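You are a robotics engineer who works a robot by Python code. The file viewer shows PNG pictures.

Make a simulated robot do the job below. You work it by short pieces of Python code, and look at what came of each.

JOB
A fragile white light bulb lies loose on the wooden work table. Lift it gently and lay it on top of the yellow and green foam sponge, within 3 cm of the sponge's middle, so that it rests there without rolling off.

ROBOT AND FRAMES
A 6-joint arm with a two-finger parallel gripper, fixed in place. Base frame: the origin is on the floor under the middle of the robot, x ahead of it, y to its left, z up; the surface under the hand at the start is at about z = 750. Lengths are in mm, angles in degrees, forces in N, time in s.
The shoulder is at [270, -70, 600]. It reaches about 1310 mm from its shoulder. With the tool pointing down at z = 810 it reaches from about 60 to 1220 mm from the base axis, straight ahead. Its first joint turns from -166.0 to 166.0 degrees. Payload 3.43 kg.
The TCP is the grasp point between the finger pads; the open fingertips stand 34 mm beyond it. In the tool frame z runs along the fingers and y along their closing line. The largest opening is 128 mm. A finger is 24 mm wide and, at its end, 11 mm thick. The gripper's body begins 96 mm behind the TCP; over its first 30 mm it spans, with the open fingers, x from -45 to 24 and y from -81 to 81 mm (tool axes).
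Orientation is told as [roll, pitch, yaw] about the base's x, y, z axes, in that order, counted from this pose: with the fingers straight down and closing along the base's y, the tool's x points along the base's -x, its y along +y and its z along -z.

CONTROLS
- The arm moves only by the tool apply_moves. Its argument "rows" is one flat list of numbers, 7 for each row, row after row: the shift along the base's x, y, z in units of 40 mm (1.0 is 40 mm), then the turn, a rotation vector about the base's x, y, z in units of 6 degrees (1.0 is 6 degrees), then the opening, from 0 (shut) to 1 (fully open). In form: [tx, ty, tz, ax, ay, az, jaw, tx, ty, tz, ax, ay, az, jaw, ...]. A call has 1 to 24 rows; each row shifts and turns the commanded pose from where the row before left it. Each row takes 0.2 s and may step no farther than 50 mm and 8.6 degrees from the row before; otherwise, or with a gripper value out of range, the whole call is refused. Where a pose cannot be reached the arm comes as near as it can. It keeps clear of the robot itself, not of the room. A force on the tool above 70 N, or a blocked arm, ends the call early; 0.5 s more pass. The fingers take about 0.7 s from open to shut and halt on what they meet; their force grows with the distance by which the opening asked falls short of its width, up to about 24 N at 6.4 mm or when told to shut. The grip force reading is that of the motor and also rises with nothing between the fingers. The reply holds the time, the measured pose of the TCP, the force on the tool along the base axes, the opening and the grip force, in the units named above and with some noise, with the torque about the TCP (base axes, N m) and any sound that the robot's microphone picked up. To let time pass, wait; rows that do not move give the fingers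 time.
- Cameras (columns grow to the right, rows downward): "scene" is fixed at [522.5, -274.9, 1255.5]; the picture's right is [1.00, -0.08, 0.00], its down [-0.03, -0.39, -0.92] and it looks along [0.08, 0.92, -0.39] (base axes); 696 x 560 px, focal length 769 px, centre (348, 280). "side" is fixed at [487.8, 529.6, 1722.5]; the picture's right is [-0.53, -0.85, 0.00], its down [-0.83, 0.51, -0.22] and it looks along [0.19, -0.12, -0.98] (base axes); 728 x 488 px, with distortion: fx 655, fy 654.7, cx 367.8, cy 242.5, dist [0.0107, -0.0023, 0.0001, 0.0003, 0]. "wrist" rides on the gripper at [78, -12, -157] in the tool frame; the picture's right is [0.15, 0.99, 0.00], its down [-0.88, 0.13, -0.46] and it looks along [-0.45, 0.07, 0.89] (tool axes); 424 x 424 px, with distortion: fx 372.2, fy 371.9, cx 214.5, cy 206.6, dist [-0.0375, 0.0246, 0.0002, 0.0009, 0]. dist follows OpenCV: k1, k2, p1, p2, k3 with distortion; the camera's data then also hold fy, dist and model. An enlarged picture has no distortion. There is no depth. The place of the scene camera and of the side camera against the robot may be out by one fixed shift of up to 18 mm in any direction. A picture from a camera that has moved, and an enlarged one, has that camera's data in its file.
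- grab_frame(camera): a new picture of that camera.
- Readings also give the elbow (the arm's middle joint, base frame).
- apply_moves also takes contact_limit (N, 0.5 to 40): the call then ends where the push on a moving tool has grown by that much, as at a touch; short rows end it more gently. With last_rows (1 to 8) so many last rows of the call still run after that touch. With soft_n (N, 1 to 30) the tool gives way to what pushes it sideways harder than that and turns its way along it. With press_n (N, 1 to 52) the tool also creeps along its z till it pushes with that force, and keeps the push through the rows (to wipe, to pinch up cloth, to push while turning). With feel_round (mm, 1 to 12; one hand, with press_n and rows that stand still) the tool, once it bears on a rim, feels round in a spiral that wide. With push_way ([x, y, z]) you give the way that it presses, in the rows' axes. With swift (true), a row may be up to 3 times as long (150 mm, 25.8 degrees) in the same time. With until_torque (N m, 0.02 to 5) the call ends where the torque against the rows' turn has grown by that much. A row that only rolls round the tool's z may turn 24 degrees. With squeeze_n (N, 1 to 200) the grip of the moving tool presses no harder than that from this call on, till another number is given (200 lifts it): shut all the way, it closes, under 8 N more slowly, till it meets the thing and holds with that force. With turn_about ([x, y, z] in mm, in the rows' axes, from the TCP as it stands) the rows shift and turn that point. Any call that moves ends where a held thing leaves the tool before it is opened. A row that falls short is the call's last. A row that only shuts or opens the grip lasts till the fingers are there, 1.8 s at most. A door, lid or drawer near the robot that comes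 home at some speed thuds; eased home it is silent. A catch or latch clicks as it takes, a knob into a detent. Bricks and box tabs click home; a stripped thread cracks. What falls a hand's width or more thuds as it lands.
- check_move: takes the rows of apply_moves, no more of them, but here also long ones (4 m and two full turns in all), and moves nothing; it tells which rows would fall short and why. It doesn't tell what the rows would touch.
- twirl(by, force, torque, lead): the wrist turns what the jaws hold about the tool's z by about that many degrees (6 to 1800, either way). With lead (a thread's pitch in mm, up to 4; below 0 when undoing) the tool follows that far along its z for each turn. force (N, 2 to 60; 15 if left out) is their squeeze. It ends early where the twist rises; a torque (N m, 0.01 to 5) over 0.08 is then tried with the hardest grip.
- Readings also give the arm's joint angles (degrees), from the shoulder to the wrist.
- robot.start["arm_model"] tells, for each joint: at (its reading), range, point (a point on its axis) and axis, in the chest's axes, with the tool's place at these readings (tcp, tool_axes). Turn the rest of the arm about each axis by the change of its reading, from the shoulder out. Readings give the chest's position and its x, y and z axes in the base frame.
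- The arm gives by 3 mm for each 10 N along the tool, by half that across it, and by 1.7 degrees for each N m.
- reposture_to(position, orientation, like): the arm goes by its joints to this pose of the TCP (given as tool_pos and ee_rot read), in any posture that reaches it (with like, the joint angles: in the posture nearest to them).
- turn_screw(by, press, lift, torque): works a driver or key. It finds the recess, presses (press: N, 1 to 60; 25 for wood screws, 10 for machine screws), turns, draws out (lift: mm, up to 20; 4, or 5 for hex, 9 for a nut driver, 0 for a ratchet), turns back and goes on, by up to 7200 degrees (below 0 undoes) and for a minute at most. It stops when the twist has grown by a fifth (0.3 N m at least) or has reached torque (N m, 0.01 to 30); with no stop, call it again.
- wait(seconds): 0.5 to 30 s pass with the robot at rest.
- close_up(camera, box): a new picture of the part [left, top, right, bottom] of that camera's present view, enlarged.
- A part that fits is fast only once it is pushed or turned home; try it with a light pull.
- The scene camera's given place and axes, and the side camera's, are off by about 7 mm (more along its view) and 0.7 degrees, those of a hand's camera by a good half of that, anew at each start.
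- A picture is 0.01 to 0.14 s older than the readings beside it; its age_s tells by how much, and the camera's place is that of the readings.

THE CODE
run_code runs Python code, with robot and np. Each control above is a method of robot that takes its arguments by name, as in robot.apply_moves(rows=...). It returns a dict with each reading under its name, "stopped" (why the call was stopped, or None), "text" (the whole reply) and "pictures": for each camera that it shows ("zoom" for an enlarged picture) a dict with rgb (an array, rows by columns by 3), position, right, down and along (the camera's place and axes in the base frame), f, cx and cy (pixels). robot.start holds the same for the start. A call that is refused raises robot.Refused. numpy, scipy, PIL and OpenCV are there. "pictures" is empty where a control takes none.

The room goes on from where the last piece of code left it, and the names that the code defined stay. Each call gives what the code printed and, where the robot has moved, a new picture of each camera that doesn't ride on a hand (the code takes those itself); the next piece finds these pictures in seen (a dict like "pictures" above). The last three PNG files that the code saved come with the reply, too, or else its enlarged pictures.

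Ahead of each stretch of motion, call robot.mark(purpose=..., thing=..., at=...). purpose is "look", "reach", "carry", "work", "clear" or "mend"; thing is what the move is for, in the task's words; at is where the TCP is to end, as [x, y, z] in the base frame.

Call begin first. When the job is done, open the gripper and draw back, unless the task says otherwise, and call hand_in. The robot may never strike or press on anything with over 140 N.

Request:
begin()

```text
The code runs in /workdir/runs/start0.
time_s: 0.0
tool_pos: [663.4, 277.6, 1005.7]
ee_rot: [0.1, 0.0, 0.0]
force: [-0.3, -0.7, -0.4]
moment: [0.02, 0.01, -0.03]
opening: 128.0
finger_force: 0.1
joint angles: [-41.6, -0.4, 0.0, 85.5, 0.0, 94.8, 41.6]
elbow: [302.2, -43.1, 1176.5]
chest position: [270.4, 0.1, 598.0]
chest axes: [[1.0, -0.0004, -0.0014], [0.0004, 1.0, 0.0], [0.0014, 0.0, 1.0]]
at 0 s; pictures: scene, side
```

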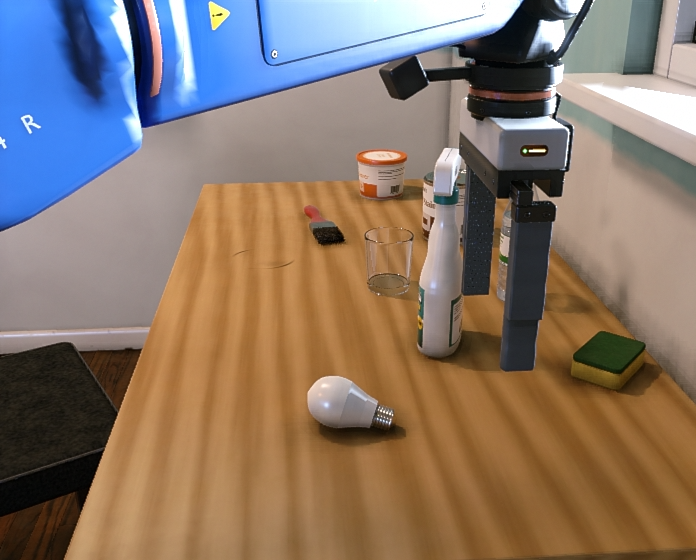

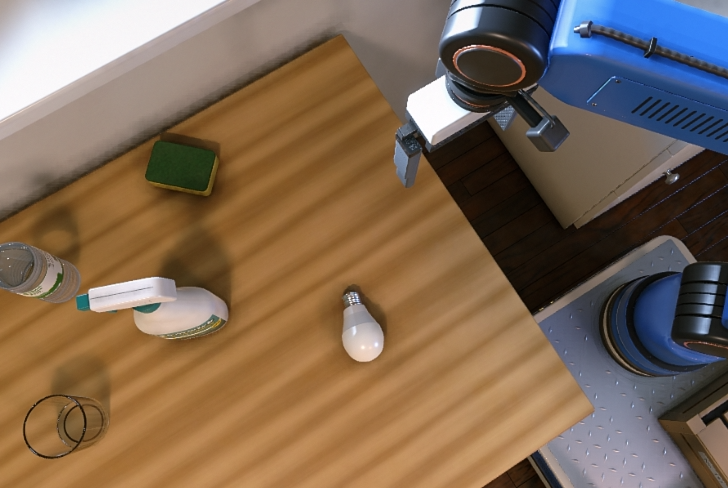

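```python
from PIL import Image
print(robot.start.keys())
for k,p in robot.start['pictures'].items():
    print(k,{a:b for a,b in p.items() if a!='rgb'})
print(robot.start['arm_model'])
Z={}
def cu(name,cam,box):
    r=robot.close_up(camera=cam,box=box)
    p=r['pictures']['zoom']; Z[name]=p
    Image.fromarray(p['rgb']).save(name+'.png')
    print(name,p['rgb'].shape,{a:b for a,b in p.items() if a!='rgb'})
cu('bs','scene',[290,350,420,460])
cu('bd','side',[310,270,420,380])
w=robot.grab_frame(camera='wrist')
W0=w['pictures']['wrist']
print({a:b for a,b in W0.items() if a!='rgb'})
Image.fromarray(W0['rgb']).save('w0.png')
```

```text
dict_keys(['stopped', 'text', 'time_s', 'tool_pos', 'ee_rot', 'force', 'moment', 'opening', 'finger_force', 'joint angles', 'elbow', 'chest position', 'chest axes', 'pictures', 'arm_model'])
scene {'position': array([ 522.5, -274.9, 1255.5]), 'right': array([ 0.9967, -0.0815,  0.    ]), 'down': array([-0.0316, -0.3862, -0.9219]), 'along': array([ 0.0752,  0.9188, -0.3875]), 'f': 769.3, 'cx': 348.0, 'cy': 280.0, 'age_s': 0.034}
wrist {'position': array([ 585.8,  264.9, 1163.1]), 'right': array([-0.1459,  0.9893,  0.0014]), 'down': array([0.8805, 0.1292, 0.4562]), 'along': array([ 0.4511,  0.0678, -0.8899]), 'f': 372.2, 'cx': 214.5, 'cy': 206.6, 'fy': 371.9, 'dist': array([-0.0375,  0.0246,  0.0002,  0.0009,  0.    ]), 'model': 'radial', 'age_s': 0.038}
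side {'position': array([ 487.8,  529.6, 1722.5]), 'right': array([-0.5272, -0.8498,  0.    ]), 'down': array([-0.8288,  0.5142, -0.2206]), 'along': array([ 0.1875, -0.1163, -0.9754]), 'f': 655.0, 'cx': 367.8, 'cy': 242.5, 'fy': 654.7, 'dist': array([ 0.0107, -0.0023,  0.0001,  0.0003,  0.    ]), 'model': 'radial', 'age_s': 0.029}
{'at': [-41.61, -0.35, 0.0, 85.47, -0.02, 94.8, 41.63], 'range': [[-164.0, 164.0], [-84.0, 118.0], [0.0, 0.0], [2.0, 147.0], [-164.0, 164.0], [-115.0, 115.0], [-172.0, 172.0]], 'point': [[-0.6, -70.0, -163.4], [-0.9, -70.0, 1.6], [-1.9, -70.7, 173.3], [29.3, -42.6, 574.3], [142.6, 58.1, 632.5], [389.5, 277.5, 661.1], [389.7, 277.6, 591.1]], 'axis': [[0.0014, 0.0, -1.0], [-0.6641, 0.7477, -0.0009], [0.0, 0.0, 0.0], [-0.6641, 0.7477, -0.0009], [0.7448, 0.6617, 0.0862], [-0.6641, 0.7477, -0.0013], [0.0028, 0.0007, -1.0]], 'slides': [False, False, False, False, False, False, False], 'tcp': [390.2, 277.7, 410.1], 'tool_axes': [[-1.0, 0.0004, -0.0028], [0.0004, 1.0, 0.0007], [0.0028, 0.0007, -1.0]]}
bs (560, 696, 3) {'position': array([ 522.5, -274.9, 1255.5]), 'right': array([ 0.9967, -0.0815,  0.    ]), 'down': array([-0.0316, -0.3862, -0.9219]), 'along': array([ 0.0752,  0.9188, -0.3875]), 'f': 3916.4, 'cx': 312.4, 'cy': -356.4, 'age_s': 0.034}
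bd (485, 728, 3) {'position': array([ 487.8,  529.6, 1722.5]), 'right': array([-0.5272, -0.8498,  0.    ]), 'down': array([-0.8288,  0.5142, -0.2206]), 'along': array([ 0.1875, -0.1163, -0.9754]), 'f': 2889.3, 'cx': 376.3, 'cy': -121.4, 'age_s': 0.029}
{'position': array([ 585.8,  264.9, 1163.1]), 'right': array([-0.1459,  0.9893,  0.0014]), 'down': array([0.8805, 0.1292, 0.4562]), 'along': array([ 0.4511,  0.0678, -0.8899]), 'f': 372.2, 'cx': 214.5, 'cy': 206.6, 'fy': 371.9, 'dist': array([-0.0375,  0.0246,  0.0002,  0.0009,  0.    ]), 'model': 'radial', 'age_s': 0.038}
at 0 s; pictures: bs.png, bd.png, w0.png
```

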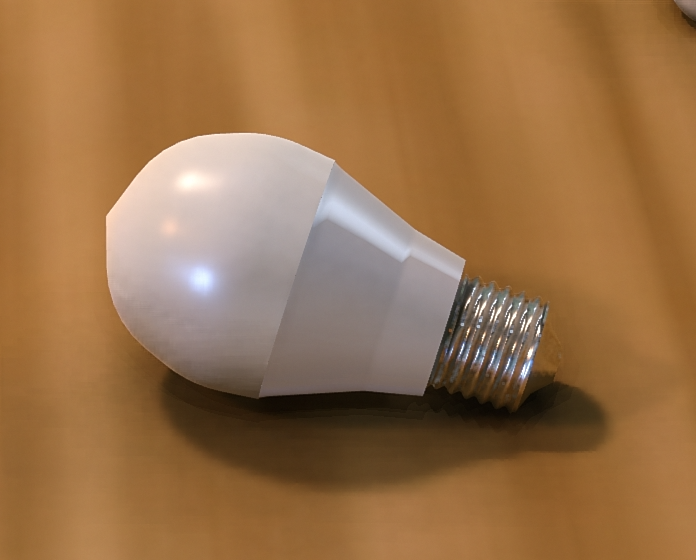

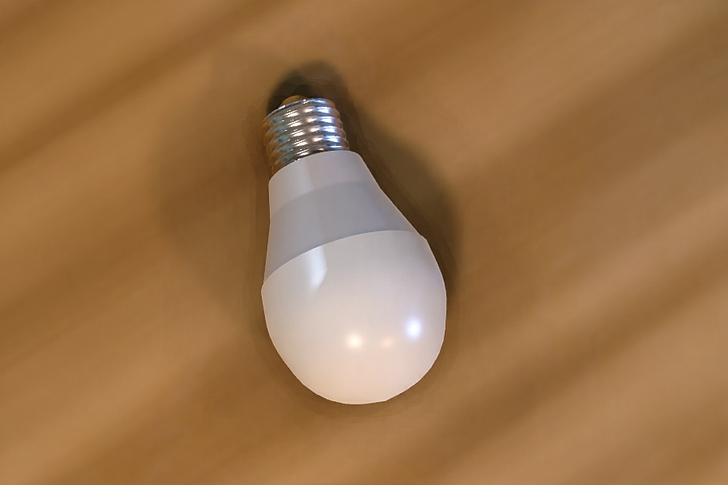

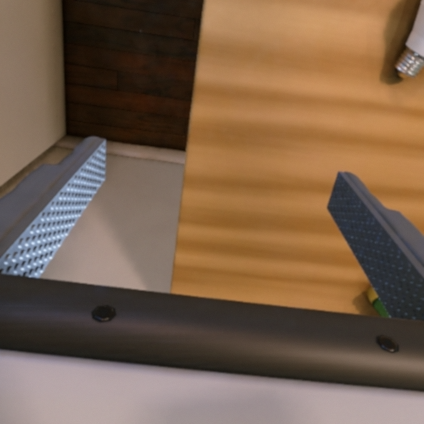

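```python
cu('ss','scene',[555,315,665,405])
cu('sd','side',[125,120,245,210])
cu('fs','scene',[440,250,570,380])
```

```text
ss (560, 696, 3) {'position': array([ 522.5, -274.9, 1255.5]), 'right': array([ 0.9967, -0.0815,  0.    ]), 'down': array([-0.0316, -0.3862, -0.9219]), 'along': array([ 0.0752,  0.9188, -0.3875]), 'f': 4786.7, 'cx': -1282.2, 'cy': -217.8, 'age_s': 0.034}
sd (485, 728, 3) {'position': array([ 487.8,  529.6, 1722.5]), 'right': array([-0.5272, -0.8498,  0.    ]), 'down': array([-0.8288,  0.5142, -0.2206]), 'along': array([ 0.1875, -0.1163, -0.9754]), 'f': 3530.6, 'cx': 1348.4, 'cy': 660.2, 'age_s': 0.029}
fs (560, 696, 3) {'position': array([ 522.5, -274.9, 1255.5]), 'right': array([ 0.9967, -0.0815,  0.    ]), 'down': array([-0.0316, -0.3862, -0.9219]), 'along': array([ 0.0752,  0.9188, -0.3875]), 'f': 3313.9, 'cx': -328.3, 'cy': 129.2, 'age_s': 0.034}
at 0 s; pictures: ss.png, sd.png, fs.png
```

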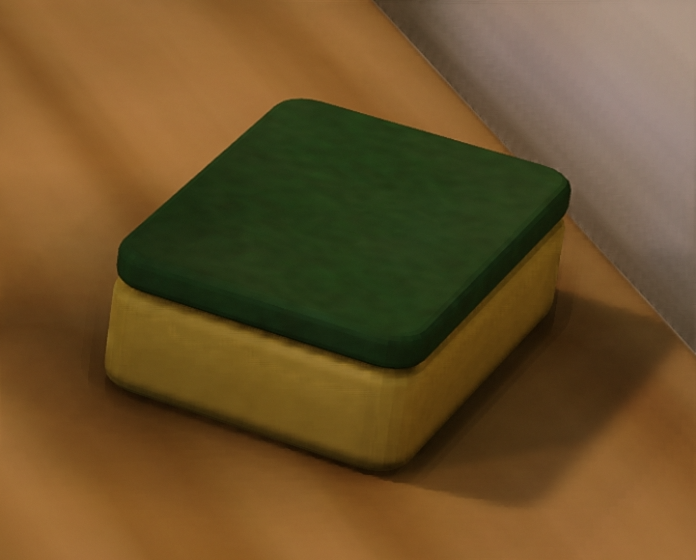

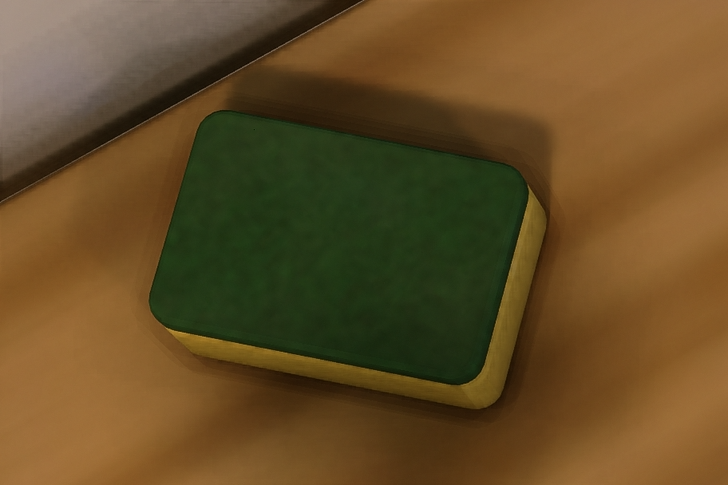

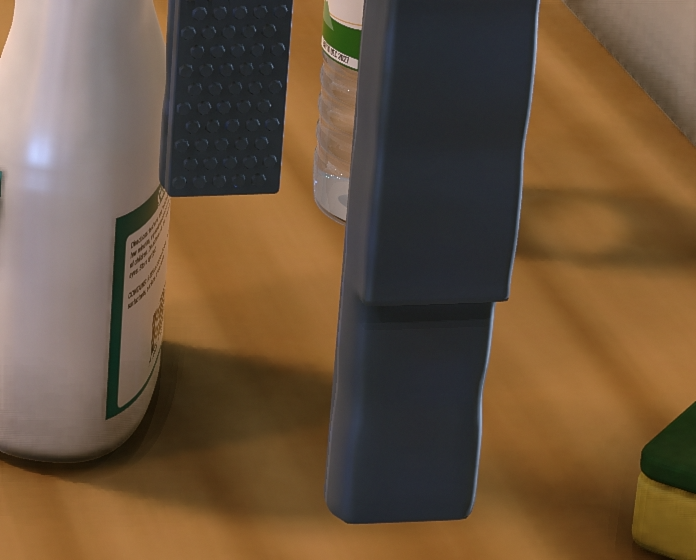

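```python
cu('fd','side',[370,105,470,200])
cu('bw','wrist',[344,10,424,90])
cu('sw','wrist',[344,260,424,340])
```

```text
fd (485, 728, 3) {'position': array([ 487.8,  529.6, 1722.5]), 'right': array([-0.5272, -0.8498,  0.    ]), 'down': array([-0.8288,  0.5142, -0.2206]), 'along': array([ 0.1875, -0.1163, -0.9754]), 'f': 3345.7, 'cx': 97.3, 'cy': 702.3, 'age_s': 0.029}
bw (424, 424, 3) {'position': array([ 585.8,  264.9, 1163.1]), 'right': array([-0.1459,  0.9893,  0.0014]), 'down': array([0.8805, 0.1292, 0.4562]), 'along': array([ 0.4511,  0.0678, -0.8899]), 'f': 1926.5, 'cx': -673.9, 'cy': 1032.1, 'age_s': 0.038}
sw (424, 424, 3) {'position': array([ 585.8,  264.9, 1163.1]), 'right': array([-0.1459,  0.9893,  0.0014]), 'down': array([0.8805, 0.1292, 0.4562]), 'along': array([ 0.4511,  0.0678, -0.8899]), 'f': 1932.5, 'cx': -675.1, 'cy': -277.7, 'age_s': 0.038}
at 0 s; pictures: fd.png, bw.png, sw.png
```

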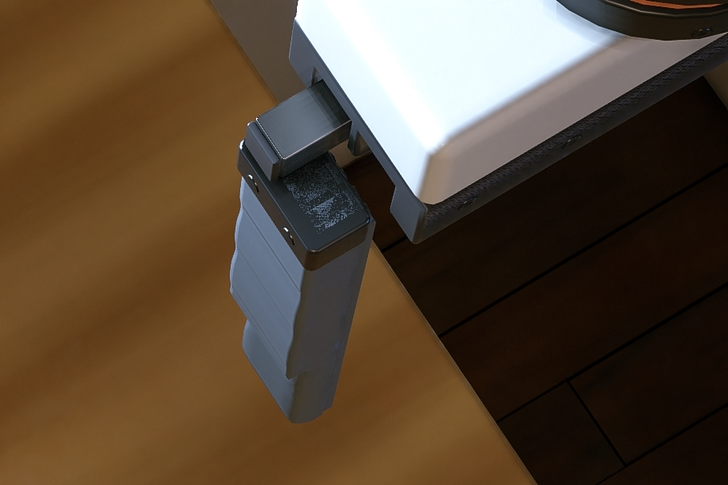

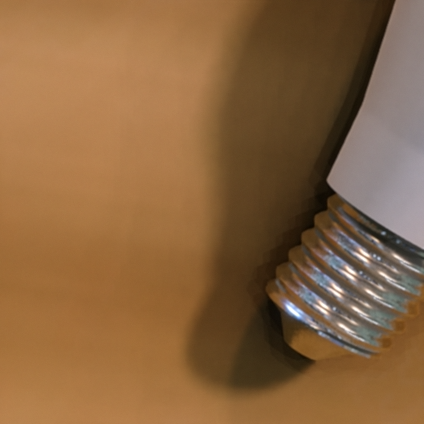

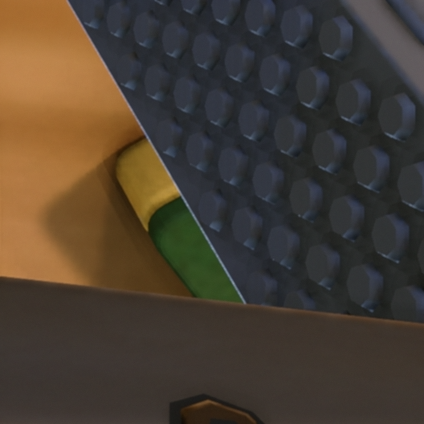

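```python
import cv2
def ray(p,u,v):
    if 'dist' in p:
        K=np.array([[p['f'],0,p['cx']],[0,p['fy'],p['cy']],[0,0,1]])
        x,y=cv2.undistortPoints(np.array([[[u,v]]],float),K,np.array(p['dist']))[0,0]
    else:
        x=(u-p['cx'])/p['f'];y=(v-p['cy'])/p['f']
    d=p['along']+x*p['right']+y*p['down']
    return np.array(p['position'],float),d/np.linalg.norm(d)
def onz(p,u,v,z):
    o,d=ray(p,u,v); return o+d*(z-o[2])/d[2]
def tri(*rs):
    A=np.zeros((3,3));b=np.zeros(3)
    for o,d in rs:
        M=np.eye(3)-np.outer(d,d);A+=M;b+=M@o
    X=np.linalg.solve(A,b)
    return X.round(1),[round(float(np.linalg.norm(np.cross(X-o,d))),1) for o,d in rs]
def proj(p,X):
    d=np.array(X,float)-p['position']; z=d@p['along']
    x=d@p['right']/z;y=d@p['down']/z
    if 'dist' in p:
        k=p['dist'];r2=x*x+y*y;s=1+k[0]*r2+k[1]*r2*r2
        return np.array([p['cx']+p['f']*x*s,p['cy']+p['fy']*y*s])
    return np.array([p['cx']+p['f']*x,p['cy']+p['f']*y])
S0=robot.start['pictures']['scene'];D0=robot.start['pictures']['side']
print('globe',tri(ray(Z['bs'],230,265),ray(Z['bd'],354,312)))
print('tip',tri(ray(Z['bs'],555,365),ray(Z['bd'],293,98)), tri(ray(Z['bs'],555,365),ray(Z['bd'],293,98),ray(Z['bw'],300,350)))
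print('neck end',tri(ray(Z['bs'],445,328),ray(Z['bd'],314,168)))
print('sponge corners')
cs={'near':((415,345),(484,388)),'left':((110,255),(146,322)),'far':((293,90),(207,105)),'right':((580,175),(535,167))}
for a in [(415,347),(108,257),(293,92),(582,176)]:
    print('scene',onz(Z['ss'],*a,783).round(1))
for a in [(482,389),(143,322),(206,105),(535,167)]:
    print('side',onz(Z['sd'],*a,783).round(1))
print('ctr',tri(ray(Z['ss'],352,213),ray(Z['sd'],340,246)))
# fingertips
T=np.array(robot.start['tool_pos'])
for nm,y in [('inner+',64),('outer+',75),('inner-',-64),('outer-',-75)]:
    for x in (-12,12):
        X=T+[x,y,-34]
        print(nm,x,proj(Z['fs'],X).round(),proj(Z['fd'],X).round(),proj(W0,X).round())
```

```text
globe (array([558.9, 498.8, 774.4]), [7.9, 7.9])
tip (array([631.8, 477.7, 756.9]), [7.9, 7.9]) (array([624.8, 473.5, 756.7]), [14.7, 4.8, 14.6])
neck end (array([607.1, 484.5, 763.8]), [7.9, 7.9])
sponge corners
scene [927. 529. 783.]
scene [879.2 570.4 783. ]
scene [946.4 641.2 783. ]
scene [992.4 597.3 783. ]
side [860.8 581.3 783. ]
side [927.8 652.3 783. ]
side [975.6 607.3 783. ]
side [910.3 537.2 783. ]
ctr (array([931.9, 593.8, 775.6]), [9.3, 9.3])
inner+ -12 [ 50. 223.] [411. 418.] [334. 171.]
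inner+ 12 [164. 219.] [355. 336.] [322. 209.]
outer+ -12 [ 40. 202.] [371. 442.] [353. 174.]
outer+ 12 [152. 198.] [316. 359.] [340. 212.]
inner- -12 [189. 531.] [860. 148.] [100. 138.]
inner- 12 [326. 525.] [803.  69.] [100. 180.]
outer- -12 [203. 563.] [898. 125.] [ 79. 136.]
outer- 12 [343. 557.] [841.  46.] [ 80. 177.]
at 0 s; pictures: none, as the robot has not moved
```

```python
cu('sill_s','scene',[480,0,696,200])
cu('sill_d','side',[0,0,300,200])
cu('spray_d','side',[60,250,240,370])
```

```text
sill_s (560, 696, 3) {'position': array([ 522.5, -274.9, 1255.5]), 'right': array([ 0.9967, -0.0815,  0.    ]), 'down': array([-0.0316, -0.3862, -0.9219]), 'along': array([ 0.0752,  0.9188, -0.3875]), 'f': 2154.0, 'cx': -278.4, 'cy': 784.0, 'age_s': 0.034}
sill_d (485, 728, 3) {'position': array([ 487.8,  529.6, 1722.5]), 'right': array([-0.5272, -0.8498,  0.    ]), 'down': array([-0.8288,  0.5142, -0.2206]), 'along': array([ 0.1875, -0.1163, -0.9754]), 'f': 1590.3, 'cx': 891.4, 'cy': 588.2, 'age_s': 0.029}
spray_d (485, 728, 3) {'position': array([ 487.8,  529.6, 1722.5]), 'right': array([-0.5272, -0.8498,  0.    ]), 'down': array([-0.8288,  0.5142, -0.2206]), 'along': array([ 0.1875, -0.1163, -0.9754]), 'f': 2649.7, 'cx': 1243.6, 'cy': -30.4, 'age_s': 0.029}
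at 0 s; pictures: sill_s.png, sill_d.png, spray_d.png
```

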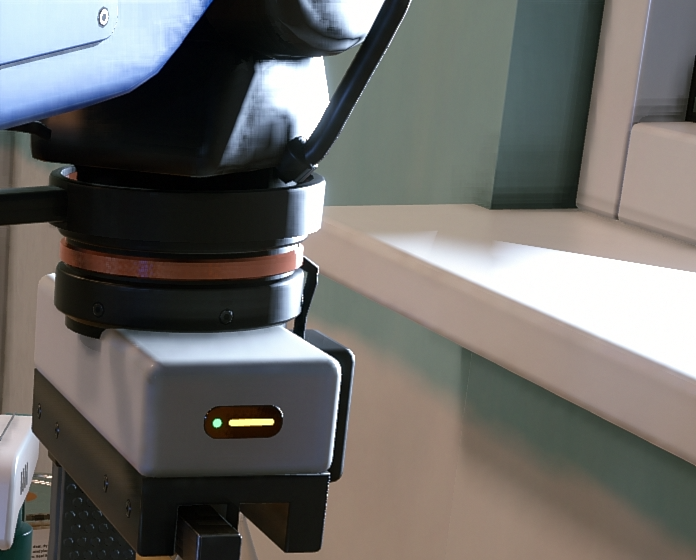

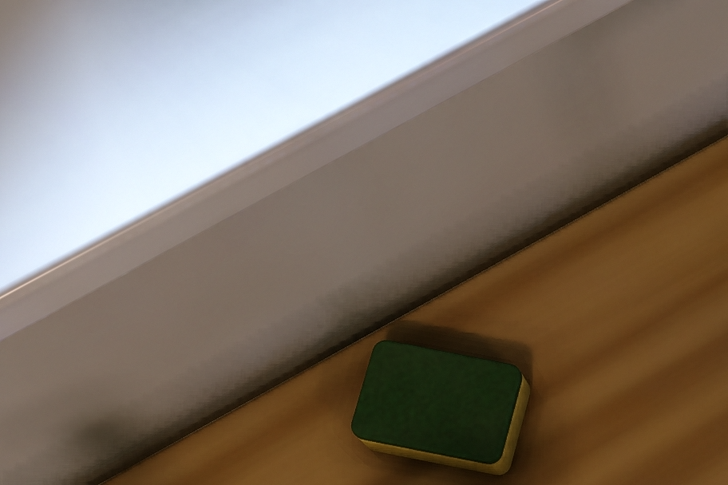

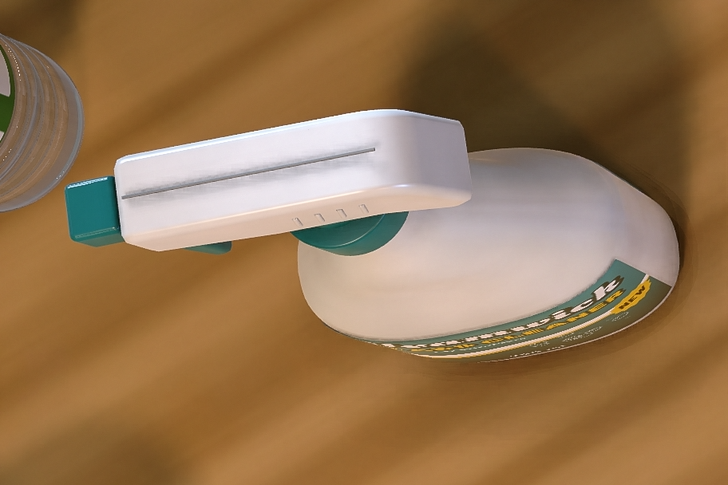

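```python
cu('fwl','wrist',[60,120,140,200])
cu('fwr','wrist',[300,150,380,230])
cu('spray_s','scene',[340,135,560,365])
```

```text
fwl (424, 424, 3) {'position': array([ 585.8,  264.9, 1163.1]), 'right': array([-0.1459,  0.9893,  0.0014]), 'down': array([0.8805, 0.1292, 0.4562]), 'along': array([ 0.4511,  0.0678, -0.8899]), 'f': 1942.6, 'cx': 813.5, 'cy': 457.2, 'age_s': 0.038}
fwr (424, 424, 3) {'position': array([ 585.8,  264.9, 1163.1]), 'right': array([-0.1459,  0.9893,  0.0014]), 'down': array([0.8805, 0.1292, 0.4562]), 'along': array([ 0.4511,  0.0678, -0.8899]), 'f': 1950.7, 'cx': -448.9, 'cy': 299.8, 'age_s': 0.038}
spray_s (560, 696, 3) {'position': array([ 522.5, -274.9, 1255.5]), 'right': array([ 0.9967, -0.0815,  0.    ]), 'down': array([-0.0316, -0.3862, -0.9219]), 'along': array([ 0.0752,  0.9188, -0.3875]), 'f': 1873.1, 'cx': 99.7, 'cy': 353.0, 'age_s': 0.034}
at 0 s; pictures: fwl.png, fwr.png, spray_s.png
```

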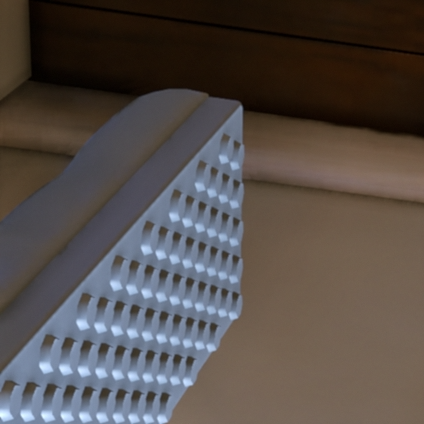

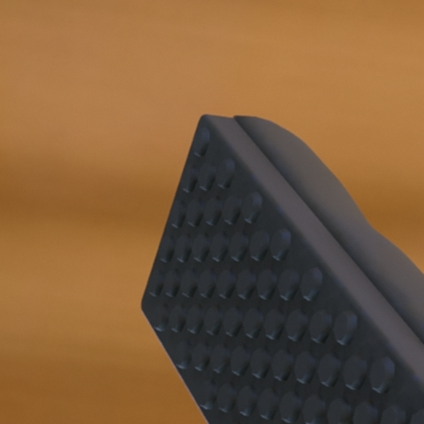

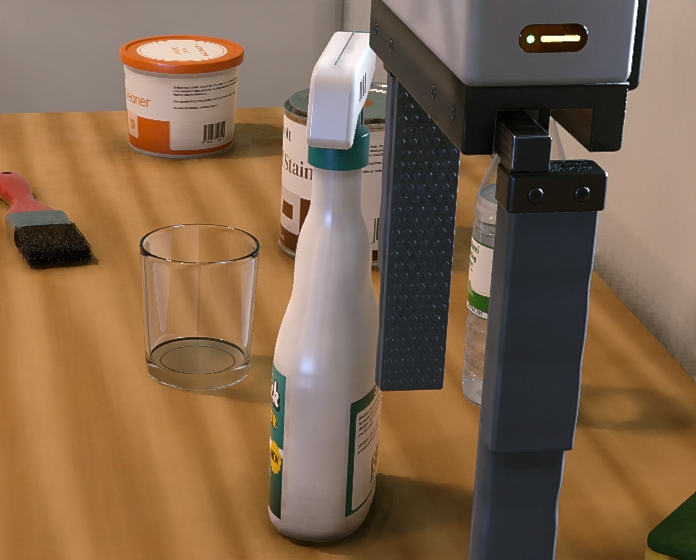

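```python
from scipy.optimize import least_squares
from scipy.spatial.transform import Rotation as Rot
def Rtool(rpy):
    return Rot.from_euler('xyz',rpy,degrees=True).as_matrix()@np.diag([-1,1,-1.])
R0=Rtool(robot.start['ee_rot']);T0=np.array(robot.start['tool_pos'])
CAM={'bs':0,'ss':0,'fs':0,'sill_s':0,'spray_s':0,'S0':0,'bd':1,'sd':1,'fd':1,'sill_d':1,'spray_d':1,'D0':1,'bw':2,'sw':2,'fwl':2,'fwr':2,'W0':2}
Z['S0']=S0;Z['D0']=D0;Z['W0']=W0
def corr(name,x):
    p=dict(Z[name]);c=CAM[name]
    dt=x[6*c:6*c+3];dr=x[6*c+3:6*c+6]
    A=np.array([p['right'],p['down'],p['along']]).T
    p['position']=p['position']+A@dt+(x[18:21] if c<2 else 0)
    A2=A@Rot.from_rotvec(np.radians(dr)).as_matrix()
    p['right'],p['down'],p['along']=A2.T
    return p
def tp(x,y,z): return T0+R0@np.array([x,y,z])
known=[('fs',tp(11.5,64,34),(169,196)),('fs',tp(-11.5,64,34),(280,193)),
       ('fs',tp(11.5,-75,34),(342,524)),('fs',tp(-11.5,-75,34),(472,519)),
       ('fd',tp(11.5,75,34),(294,424)),('fd',tp(-11.5,75,34),(243,348)),
       ('fwl',tp(11.5,-64,34),(243,102)),('fwl',tp(-11.5,-64,34),(241,315)),
       ('fwr',tp(11.5,64,34),(202,114)),('fwr',tp(-11.5,64,34),(140,306))]
pts={'globe':[('bs',230,265,4),('bd',354,312,4)],
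     'tip':[('bs',556,366,6),('bd',292,99,6),('bw',298,350,6)],
     'neck':[('bs',445,328,5),('bd',314,168,5),('bw',385,218,12)],
     'c1':[('ss',415,347,8),('sd',535,167,6)],
     'c2':[('ss',108,257,8),('sd',482,389,6)],
     'c3':[('ss',293,92,8),('sd',143,322,6)],
     'c4':[('ss',582,176,8),('sd',206,105,6)],
     'sprayTop':[('spray_s',335,63,3),('spray_d',375,149,3)],
     'glassTop':[('spray_s',199,242,3),('D0',55,426,1)],
    }
def solve():
    names=list(pts)
    X0=[tri(*[ray(Z[n],u,v) for n,u,v,s in pts[k]])[0] for k in names]
    def res(x):
        r=[]
        for c,(st,sr) in enumerate([(5,.5),(5,.5),(2.5,.3)]):
            r+=list(x[6*c:6*c+3]/np.array([st,st,st*1.5]))+list(x[6*c+3:6*c+6]/sr)
        r+=list(x[18:21]/9)
        for n,X,uv in known: r+=list((proj(corr(n,x),X)-uv)/5)
        P={k:x[21+3*i:24+3*i] for i,k in enumerate(names)}
        for k in names:
            for n,u,v,s in pts[k]: r+=list((proj(corr(n,x),P[k])-(u,v))/s)
        r.append((P['globe'][2]-780)/4)
        for k in ['c2','c3','c4']: r.append((P[k][2]-P['c1'][2])/1)
        return np.array(r)
    s=least_squares(res,np.r_[np.zeros(21),np.ravel(X0)])
    print(s.cost,s.x[:21].round(2))
    P={k:s.x[21+3*i:24+3*i] for i,k in enumerate(names)}
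    for k in P: print(k,P[k].round(1))
    return s.x,P,s
xc,P,s=solve()
print(s.fun.round(1))
def edge(n1,a,b,n2,c,d):
    pl=[]
    for n,p,q in((n1,a,b),(n2,c,d)):
        o,d1=ray(corr(n,xc),*p);o,d2=ray(corr(n,xc),*q);N=np.cross(d1,d2);pl.append((N,N@o))
    for y in (400,600,800):
        print(np.linalg.solve(np.array([pl[0][0],pl[1][0],[0,1,0]]),[pl[0][1],pl[1][1],y]).round())
print('sill bottom');edge('sill_s',(330,275),(696,462),'sill_d',(0,340),(632,0))
print('sill top');edge('sill_s',(330,222),(696,392),'sill_d',(0,298),(557,0))
print('table edge');edge('ss',(375,0),(696,352),'sill_d',(100,485),(728,135))
```

```text
6.4004225602242055 [ -5.27   0.98  -1.12   0.06  -0.59  -0.14   0.64  -1.7    1.51   0.28
   0.37  -0.03  -2.78   0.33  -0.78   0.03   0.03   0.16 -13.34  -6.17
  -3.21]
globe [538.9 483.7 777.8]
tip [611.4 463.3 760.3]
neck [586.5 469.2 767.6]
c1 [897.2 522.  781.8]
c2 [849.  565.1 781.6]
c3 [915.3 635.9 781.7]
c4 [962.  591.5 781.8]
sprayTop [ 691.7  655.5 1016.3]
glassTop [651.2 878.7 841.6]
[-1.1  0.2 -0.1  0.1 -1.2 -0.3  0.1 -0.3  0.2  0.6  0.7 -0.1 -1.1  0.1
 -0.2  0.1  0.1  0.5 -1.5 -0.7 -0.4  0.1 -0.3 -0.4 -0.4 -0.3  0.2  0.2
  0.3 -0.   0.4 -0.4 -0.3 -0.1  0.5 -0.1 -0.7 -0.3  0.1 -0.   0.   0.1
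 -0.2  0.2  0.1  0.2  0.1  0.1 -0.1  0.2 -0.2  0.1  0.2  0.4 -0.   0.8
  0.4  0.2  0.3 -0.1  0.3 -0.4 -0.2  0.  -0.5 -0.3 -0.1 -0.  -0.3  0.3
  0.   0.   0.3 -0.   0.  -0.  -0.  -0.1  0.  -0.  -0.1 -0.5 -0.2 -0.1
  0.1]
sill bottom
[ 904.  400. 1060.]
[ 904.  600. 1060.]
[ 903.  800. 1061.]
sill top
[ 908.  400. 1081.]
[ 906.  600. 1084.]
[ 904.  800. 1086.]
table edge
[987. 400. 745.]
[985. 600. 747.]
[984. 800. 748.]
at 0 s; pictures: none, as the robot has not moved
```

```python
def RR(rpy): return Rot.from_euler('xyz',rpy,degrees=True)
cmd={'p':T0.copy(),'R':RR(robot.start['ee_rot']),'j':1.0}
def mkrows(poses,c=None):
    c=c or cmd; p,R=c['p'],c['R'];rows=[]
    for q,Q,j in poses:
        rows+=list((np.array(q)-p)/40)+list(np.degrees((Q*R.inv()).as_rotvec())/6)+[float(j)]
        p,R=np.array(q),Q
    return [float(v) for v in rows]
def go(poses,**k):
    r=robot.apply_moves(rows=mkrows(poses),**k)
    cmd.update(p=np.array(poses[-1][0],float),R=poses[-1][1],j=poses[-1][2])
    print(r['text']);return r
C=(P['c1']+P['c2']+P['c3']+P['c4'])/4
ax=(P['c3']-P['c2']+P['c4']-P['c1'])/2
print('sponge',C,np.linalg.norm(ax),np.degrees(np.arctan2(ax[1],ax[0])),np.linalg.norm(P['c1']-P['c2']))
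print('sill far end',[onz(corr('sill_s',xc),u,v,1085).round() for u,v in [(330,206),(470,203),(495,208)]])
Rg=RR([0,-40,-16]);zg=Rg.apply([0,0,-1])
Rp=RR([0,-40,47]);zp=Rp.apply([0,0,-1])
G=P['globe']
Gp=C+[0,0,30]-30*ax/np.linalg.norm(ax)
seq=[(G-95*zg,Rg,.75),(G-16*zg,Rg,.75),(G-16*zg+[0,0,70],Rg,.5),(Gp-16*zp+[0,0,30],Rp,.5),(Gp-16*zp,Rp,.5),(Gp-130*zp,Rp,.7)]
for q,Q,j in seq: print(q.round(), 'wrist',(q-251*Q.apply([0,0,-1])).round())
print(robot.check_move(rows=mkrows(seq))['text'])
```

```text
sponge [905.88359242 578.64778383 781.69981926] 95.99568832785222 46.952193949772635 64.65924726833937
sill far end [array([ 928.,  918., 1085.]), array([1010.,  923., 1085.]), array([1016.,  903., 1085.])]
[480. 501. 851.] wrist [ 325.  545. 1043.]
[529. 487. 790.] wrist [374. 531. 982.]
[529. 487. 860.] wrist [ 374.  531. 1052.]
[878. 549. 854.] wrist [ 768.  431. 1046.]
[878. 549. 824.] wrist [ 768.  431. 1016.]
[828. 496. 911.] wrist [ 718.  378. 1104.]
every row is in reach
at 0 s; pictures: scene, side
```

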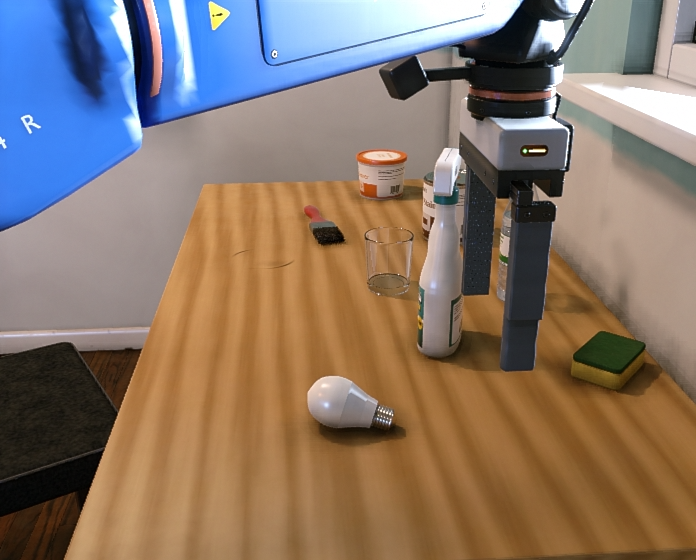

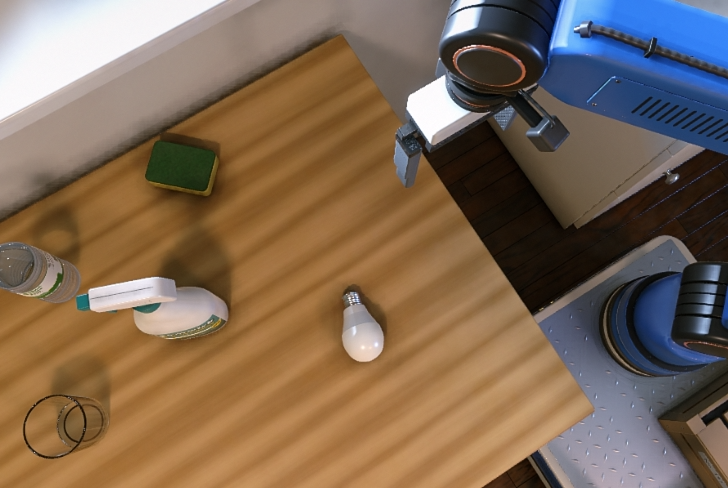

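```python
from scipy.spatial.transform import Slerp
def ease(t): return 0.5-0.5*np.cos(np.pi*t)
def bez(c,s):
    c=[np.array(a,float) for a in c]
    while len(c)>1: c=[(1-s)*a+s*b for a,b in zip(c[:-1],c[1:])]
    return c[0]
def curve(ctrl,R1,j1,n,rs=(0,1)):
    ss=np.linspace(0,1,400);pp=np.array([bez([cmd['p']]+ctrl,s) for s in ss])
    L=np.r_[0,np.cumsum(np.linalg.norm(np.diff(pp,axis=0),axis=1))]
    sl=Slerp([0,1],Rot.concatenate([cmd['R'],R1]));out=[]
    for i in range(1,n+1):
        e=ease(i/n);s=np.interp(e*L[-1],L,ss)
        a=float(np.clip((e-rs[0])/(rs[1]-rs[0]),0,1))
        out.append((bez([cmd['p']]+ctrl,s),sl(a),cmd['j']+(j1-cmd['j'])*e))
    return out
pre=G-88*zg
path=curve([pre-55*zg,pre],Rg,0.72,15,rs=(0,.95))
rows=np.array(mkrows(path)).reshape(-1,7)
print((np.linalg.norm(rows[:,:3],axis=1)*40).round(),(np.linalg.norm(rows[:,3:6],axis=1)*6).round(1))
robot.mark(purpose='reach',thing='light bulb',at=[float(v) for v in (G-16*zg)])
r1=go(path)
W1=robot.grab_frame(camera='wrist')['pictures']['wrist'];Image.fromarray(W1['rgb']).save('w1.png')
```

```text
[ 4. 11. 18. 24. 29. 33. 35. 36. 35. 33. 29. 24. 18. 11.  4.] [0.5 1.5 2.4 3.2 3.8 4.3 4.6 4.7 4.6 4.3 3.8 3.2 2.1 0.  0. ]
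time_s: 3.9
tool_pos: [484.9, 498.5, 843.5]
ee_rot: [0.2, -40.2, -16.1]
force: [-0.1, 0.1, -0.8]
moment: [0.02, -0.01, 0.01]
opening: 96.2
finger_force: 0.5
joint angles: [-84.7, 9.7, 0.0, 99.7, -39.9, 81.8, 110.7]
elbow: [284.8, 70.3, 1155.4]
joints allow a turn about the tool's z of: [60.0, -280.0]
chest position: [270.2, 0.4, 597.6]
chest axes: [[1.0, 0.0001, -0.0012], [-0.0001, 1.0, -0.0009], [0.0012, 0.0009, 1.0]]
at 4 s; pictures: scene, side, w1.png
```

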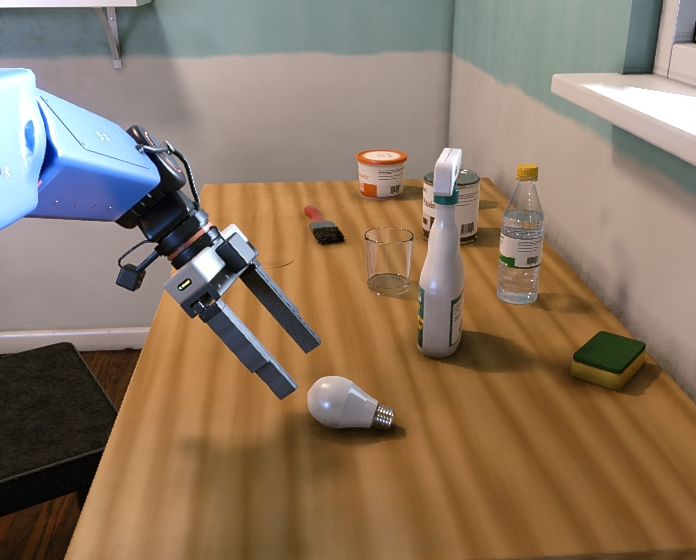

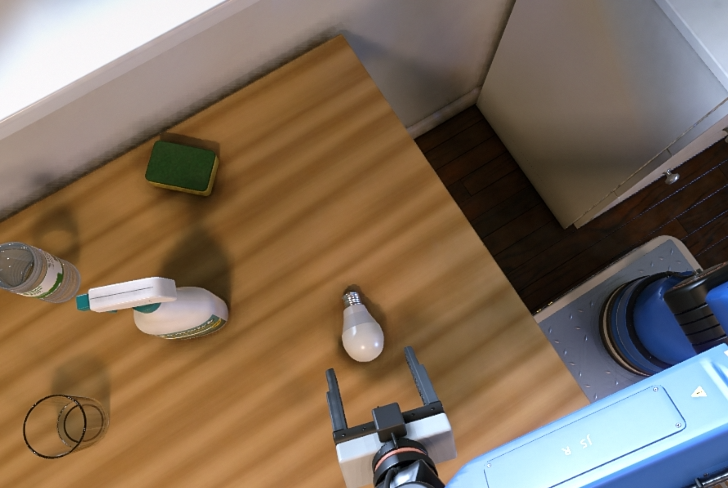

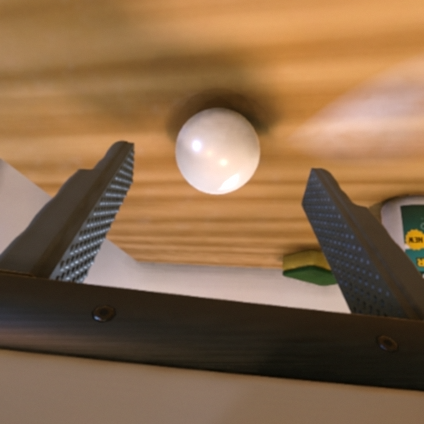

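```python
cu('g_w','wrist',[160,95,280,215])
cu('f_s','scene',[250,320,400,440])
cu('f_d','side',[305,280,455,420])
CAM.update(g_w=2,f_s=0,f_d=1)
```

```text
g_w (424, 424, 3) {'position': array([326.4, 531.6, 913.1]), 'right': array([ 0.166 ,  0.9818, -0.0928]), 'down': array([0.3981, 0.0195, 0.9171]), 'along': array([ 0.9022, -0.1892, -0.3877]), 'f': 1308.2, 'cx': 192.7, 'cy': 394.2, 'age_s': 0.034}
f_s (560, 696, 3) {'position': array([ 522.5, -274.9, 1255.5]), 'right': array([ 0.9967, -0.0815,  0.    ]), 'down': array([-0.0316, -0.3862, -0.9219]), 'along': array([ 0.0752,  0.9188, -0.3875]), 'f': 3569.5, 'cx': 454.7, 'cy': -184.0, 'age_s': 0.03}
f_d (485, 728, 3) {'position': array([ 487.8,  529.6, 1722.5]), 'right': array([-0.5272, -0.8498,  0.    ]), 'down': array([-0.8288,  0.5142, -0.2206]), 'along': array([ 0.1875, -0.1163, -0.9754]), 'f': 2272.8, 'cx': 321.6, 'cy': -130.3, 'age_s': 0.025}
at 4 s; pictures: g_w.png, f_s.png, f_d.png
```

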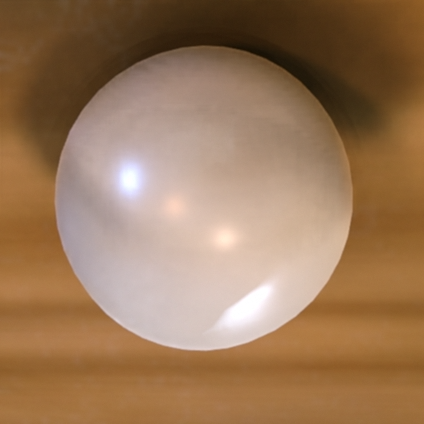

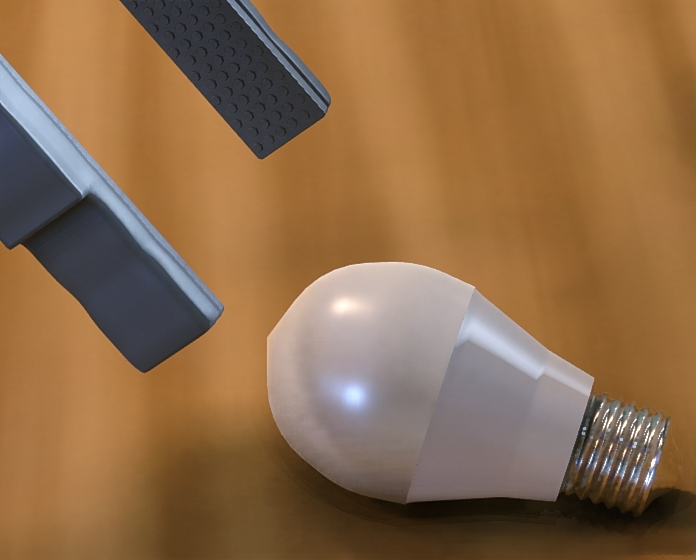

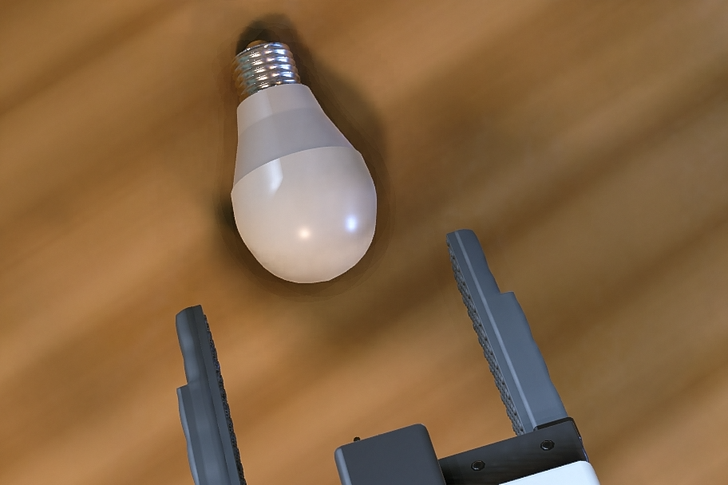

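```python
T1=np.array(r1['tool_pos']);R1=Rtool(r1['ee_rot'])
def tp1(x,y,z): return T1+R1@np.array([x,y,z])
h=r1['opening']/2
known+=[('f_s',tp1(11.5,h,34),(262,159)),('f_s',tp1(-11.5,h,34),(325,114)),
        ('f_s',tp1(11.5,-h-11,34),(143,375)),('f_s',tp1(-11.5,-h-11,34),(212,326)),
        ('f_d',tp1(-11.5,h,34),(201,305)),('f_d',tp1(-11.5,-h,34),(447,234))]
pts['globe']=[('bs',234,265,5),('bd',354,310,4),('g_w',204,198,2)]
xc,P,s=solve()
print(s.fun.round(1))
G=P['globe'];print('globe in tool',R1.T@(G-T1),'tip',R1.T@(P['tip']-T1))
for n,rad in (('g_w',149),('bd',91.5),('bs',131)):
    p=corr(n,xc);d=(G-p['position'])@p['along'];print(n,'dia',2*rad/p['f']*d)
print('sill bottom');edge('sill_s',(330,275),(696,462),'sill_d',(0,340),(632,0))
print('table edge');edge('ss',(375,0),(696,352),'sill_d',(100,485),(728,135))
print(cmd['p'],T1)
```

```text
8.407444262027425 [ -4.97  -0.    -1.21   0.08  -0.61  -0.24   1.11  -1.27   4.53   0.37
   0.35  -0.06  -2.56   0.32  -0.76   0.04  -0.03   0.16 -13.43  -6.21
  -4.76]
globe [540.5 482.3 779.5]
tip [611.5 462.6 760.8]
neck [586.8 468.4 768.1]
c1 [896.4 521.  782.9]
c2 [848.3 563.9 782.7]
c3 [914.2 634.4 782.8]
c4 [960.9 590.3 783. ]
sprayTop [ 691.1  653.7 1016.7]
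glassTop [650.8 875.3 842.8]
[-1.  -0.  -0.2  0.2 -1.2 -0.5  0.2 -0.3  0.6  0.7  0.7 -0.1 -1.   0.1
 -0.2  0.1 -0.1  0.5 -1.5 -0.7 -0.5  0.2 -0.4 -0.3 -0.4 -0.4  0.2  0.2
  0.2  0.1  0.5 -0.3 -0.3 -0.   0.6 -0.1 -0.6 -0.2  0.2  0.1  0.1 -0.5
  0.3 -0.2  0.4 -0.3  0.1  0.1  0.5  0.3 -0.5 -0.9 -0.1  0.6 -1.   0.2
 -0.  -0.1 -0.3  0.3  0.   0.2  0.2  0.1 -0.1  0.2  0.2  0.6  0.3  0.7
  0.5  0.2  0.3 -0.1  0.3 -0.4 -0.2  0.  -0.5 -0.3 -0.1 -0.  -0.3  0.2
  0.1 -0.   0.2  0.1 -0.   0.   0.   0.1 -0.   0.   0.1 -0.1 -0.2 -0.1
  0.1]
globe in tool [-2.91367786 -0.40797798 86.21780402] tip [-4.71438815e+01  1.43214967e-01  1.48068373e+02]
g_w dia 58.0944573302294
bd dia 58.70552881900038
bs dia 59.383487073600456
sill bottom
[ 902.  400. 1061.]
[ 901.  600. 1061.]
[ 901.  800. 1062.]
table edge
[985. 400. 748.]
[983. 600. 749.]
[982. 800. 750.]
[484.49292678 499.29408218 845.23073627] [484.9 498.5 843.5]
at 4 s; pictures: none, as the robot has not moved
```

```python
off=cmd['p']-T1
grasp=G-16*zg+off*0.7
robot.mark(purpose='reach',thing='light bulb',at=[float(v) for v in (G-16*zg)])
path=curve([grasp],Rg,0.62,7)
r2=go(path,squeeze_n=6)
r3=go([(grasp,Rg,0.0)],squeeze_n=6)
W2=robot.grab_frame(camera='wrist')['pictures']['wrist'];Image.fromarray(W2['rgb']).save('w2.png')
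cu('h_s','scene',[270,340,420,460])
cu('h_d','side',[305,270,425,390])
```

```text
time_s: 7.5
tool_pos: [529.4, 486.4, 793.9]
ee_rot: [0.0, -40.0, -16.1]
force: [0.0, 0.7, -0.2]
moment: [0.0, 0.03, 0.03]
opening: 85.0
finger_force: 0.0
joint angles: [-80.3, 10.4, 0.0, 104.7, -41.5, 74.9, 111.3]
elbow: [292.7, 76.8, 1155.2]
joints allow a turn about the tool's z of: [60.0, -280.0]
chest position: [270.2, 0.3, 597.6]
chest axes: [[1.0, 0.0, -0.0012], [0.0, 1.0, -0.0009], [0.0012, 0.0009, 1.0]]
time_s: 9.6
tool_pos: [529.3, 486.3, 794.3]
ee_rot: [-0.5, -40.0, -15.8]
force: [0.3, 0.3, 0.7]
mean force: [0.07, -0.07, 0.03]
moment: [0.01, 0.01, 0.01]
opening: 57.4
finger_force: 5.3
joint angles: [-80.2, 10.6, 0.0, 104.5, -41.4, 75.1, 110.9]
elbow: [295.0, 79.7, 1157.2]
joints allow a turn about the tool's z of: [60.0, -280.0]
chest position: [270.2, 0.3, 597.6]
chest axes: [[1.0, 0.0, -0.0012], [0.0, 1.0, -0.0009], [0.0012, 0.0009, 1.0]]
h_s (560, 696, 3) {'position': array([ 522.5, -274.9, 1255.5]), 'right': array([ 0.9967, -0.0815,  0.    ]), 'down': array([-0.0316, -0.3862, -0.9219]), 'along': array([ 0.0752,  0.9188, -0.3875]), 'f': 3569.5, 'cx': 361.9, 'cy': -276.8, 'age_s': 0.033}
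h_d (485, 728, 3) {'position': array([ 487.8,  529.6, 1722.5]), 'right': array([-0.5272, -0.8498,  0.    ]), 'down': array([-0.8288,  0.5142, -0.2206]), 'along': array([ 0.1875, -0.1163, -0.9754]), 'f': 2649.7, 'cx': 375.3, 'cy': -111.3, 'age_s': 0.028}
at 10 s; pictures: scene, side, w2.png, h_s.png, h_d.png
```

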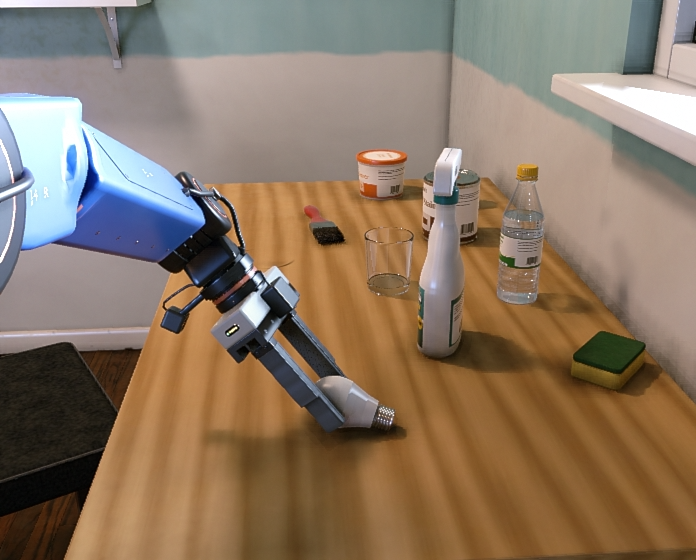

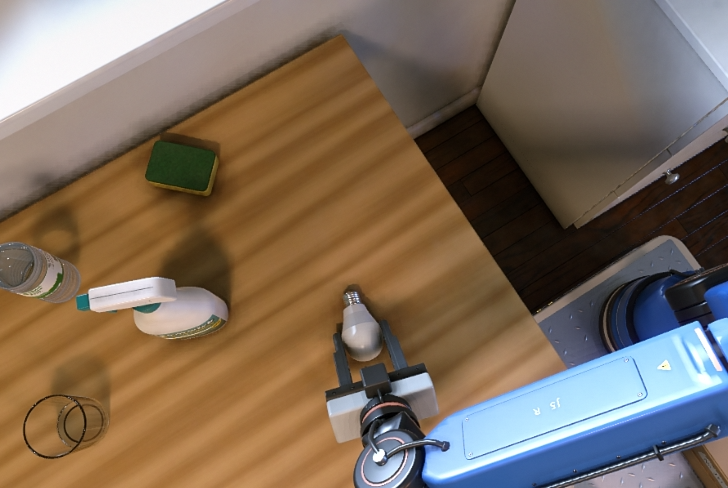

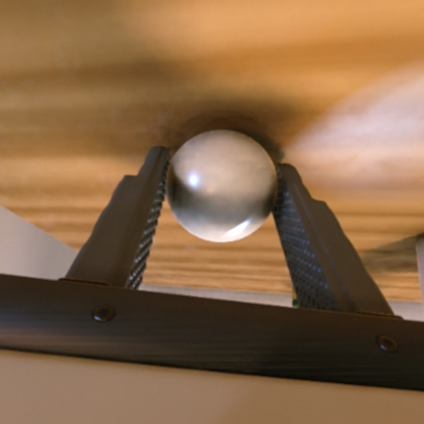

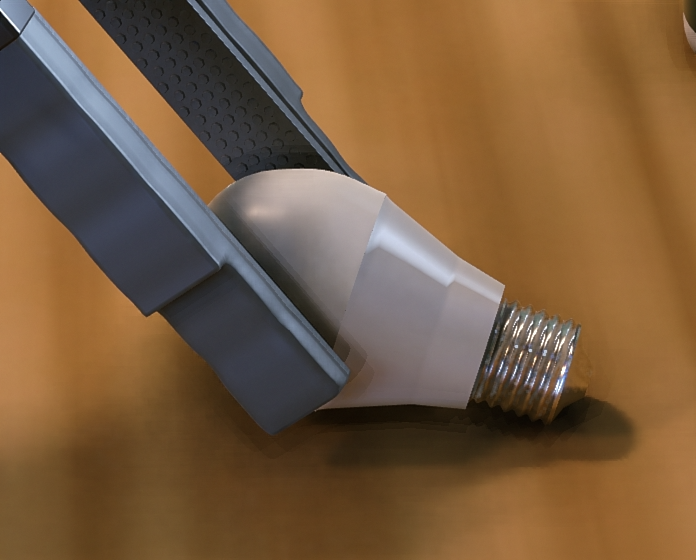

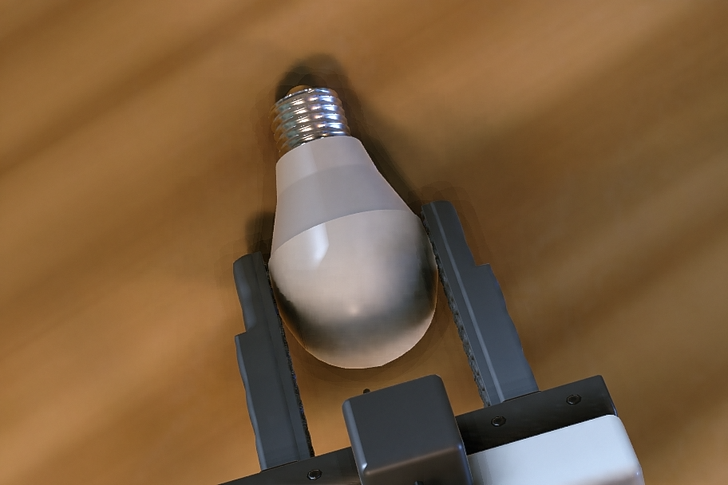

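```python
C=(P['c1']+P['c2']+P['c3']+P['c4'])/4
ax=(P['c3']-P['c2']+P['c4']-P['c1'])/2;ax[2]=0;ax/=np.linalg.norm(ax)
yawp=np.degrees(np.arctan2(ax[1],ax[0]));print(C,yawp)
Rp=RR([0,-40,yawp]);zp=Rp.apply([0,0,-1])
Gp=C+[0,0,29.5]-28*ax
place=Gp+(Rp*Rg.inv()).apply(grasp-G)
print(place)
robot.mark(purpose='carry',thing='light bulb',at=[float(v) for v in place])
path=curve([grasp+[0,0,35],grasp+[15,0,60]],Rg,0.0,7)
r4=go(path,squeeze_n=6)
W3=robot.grab_frame(camera='wrist')['pictures']['wrist'];Image.fromarray(W3['rgb']).save('w3.png')
cu('l_s','scene',[280,290,430,410])
```

```text
[904.95470386 577.41078562 782.85156017] 46.9821119574769
[878.21128961 549.41800909 825.81978665]
time_s: 11.3
tool_pos: [544.3, 486.9, 854.7]
ee_rot: [-0.4, -39.9, -15.8]
force: [-0.6, 1.1, 0.1]
moment: [0.04, 0.03, 0.02]
opening: 57.4
finger_force: 5.0
joint angles: [-78.8, 9.2, 0.0, 98.9, -40.6, 79.5, 105.2]
elbow: [293.4, 64.8, 1157.9]
joints allow a turn about the tool's z of: [60.0, -270.0]
chest position: [270.3, 0.3, 597.5]
chest axes: [[1.0, 0.0, -0.0013], [0.0, 1.0, -0.0008], [0.0013, 0.0008, 1.0]]
l_s (560, 696, 3) {'position': array([ 522.5, -274.9, 1255.5]), 'right': array([ 0.9967, -0.0815,  0.    ]), 'down': array([-0.0316, -0.3862, -0.9219]), 'along': array([ 0.0752,  0.9188, -0.3875]), 'f': 3569.5, 'cx': 315.5, 'cy': -44.8, 'age_s': 0.015}
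at 11 s; pictures: scene, side, w3.png, l_s.png
```

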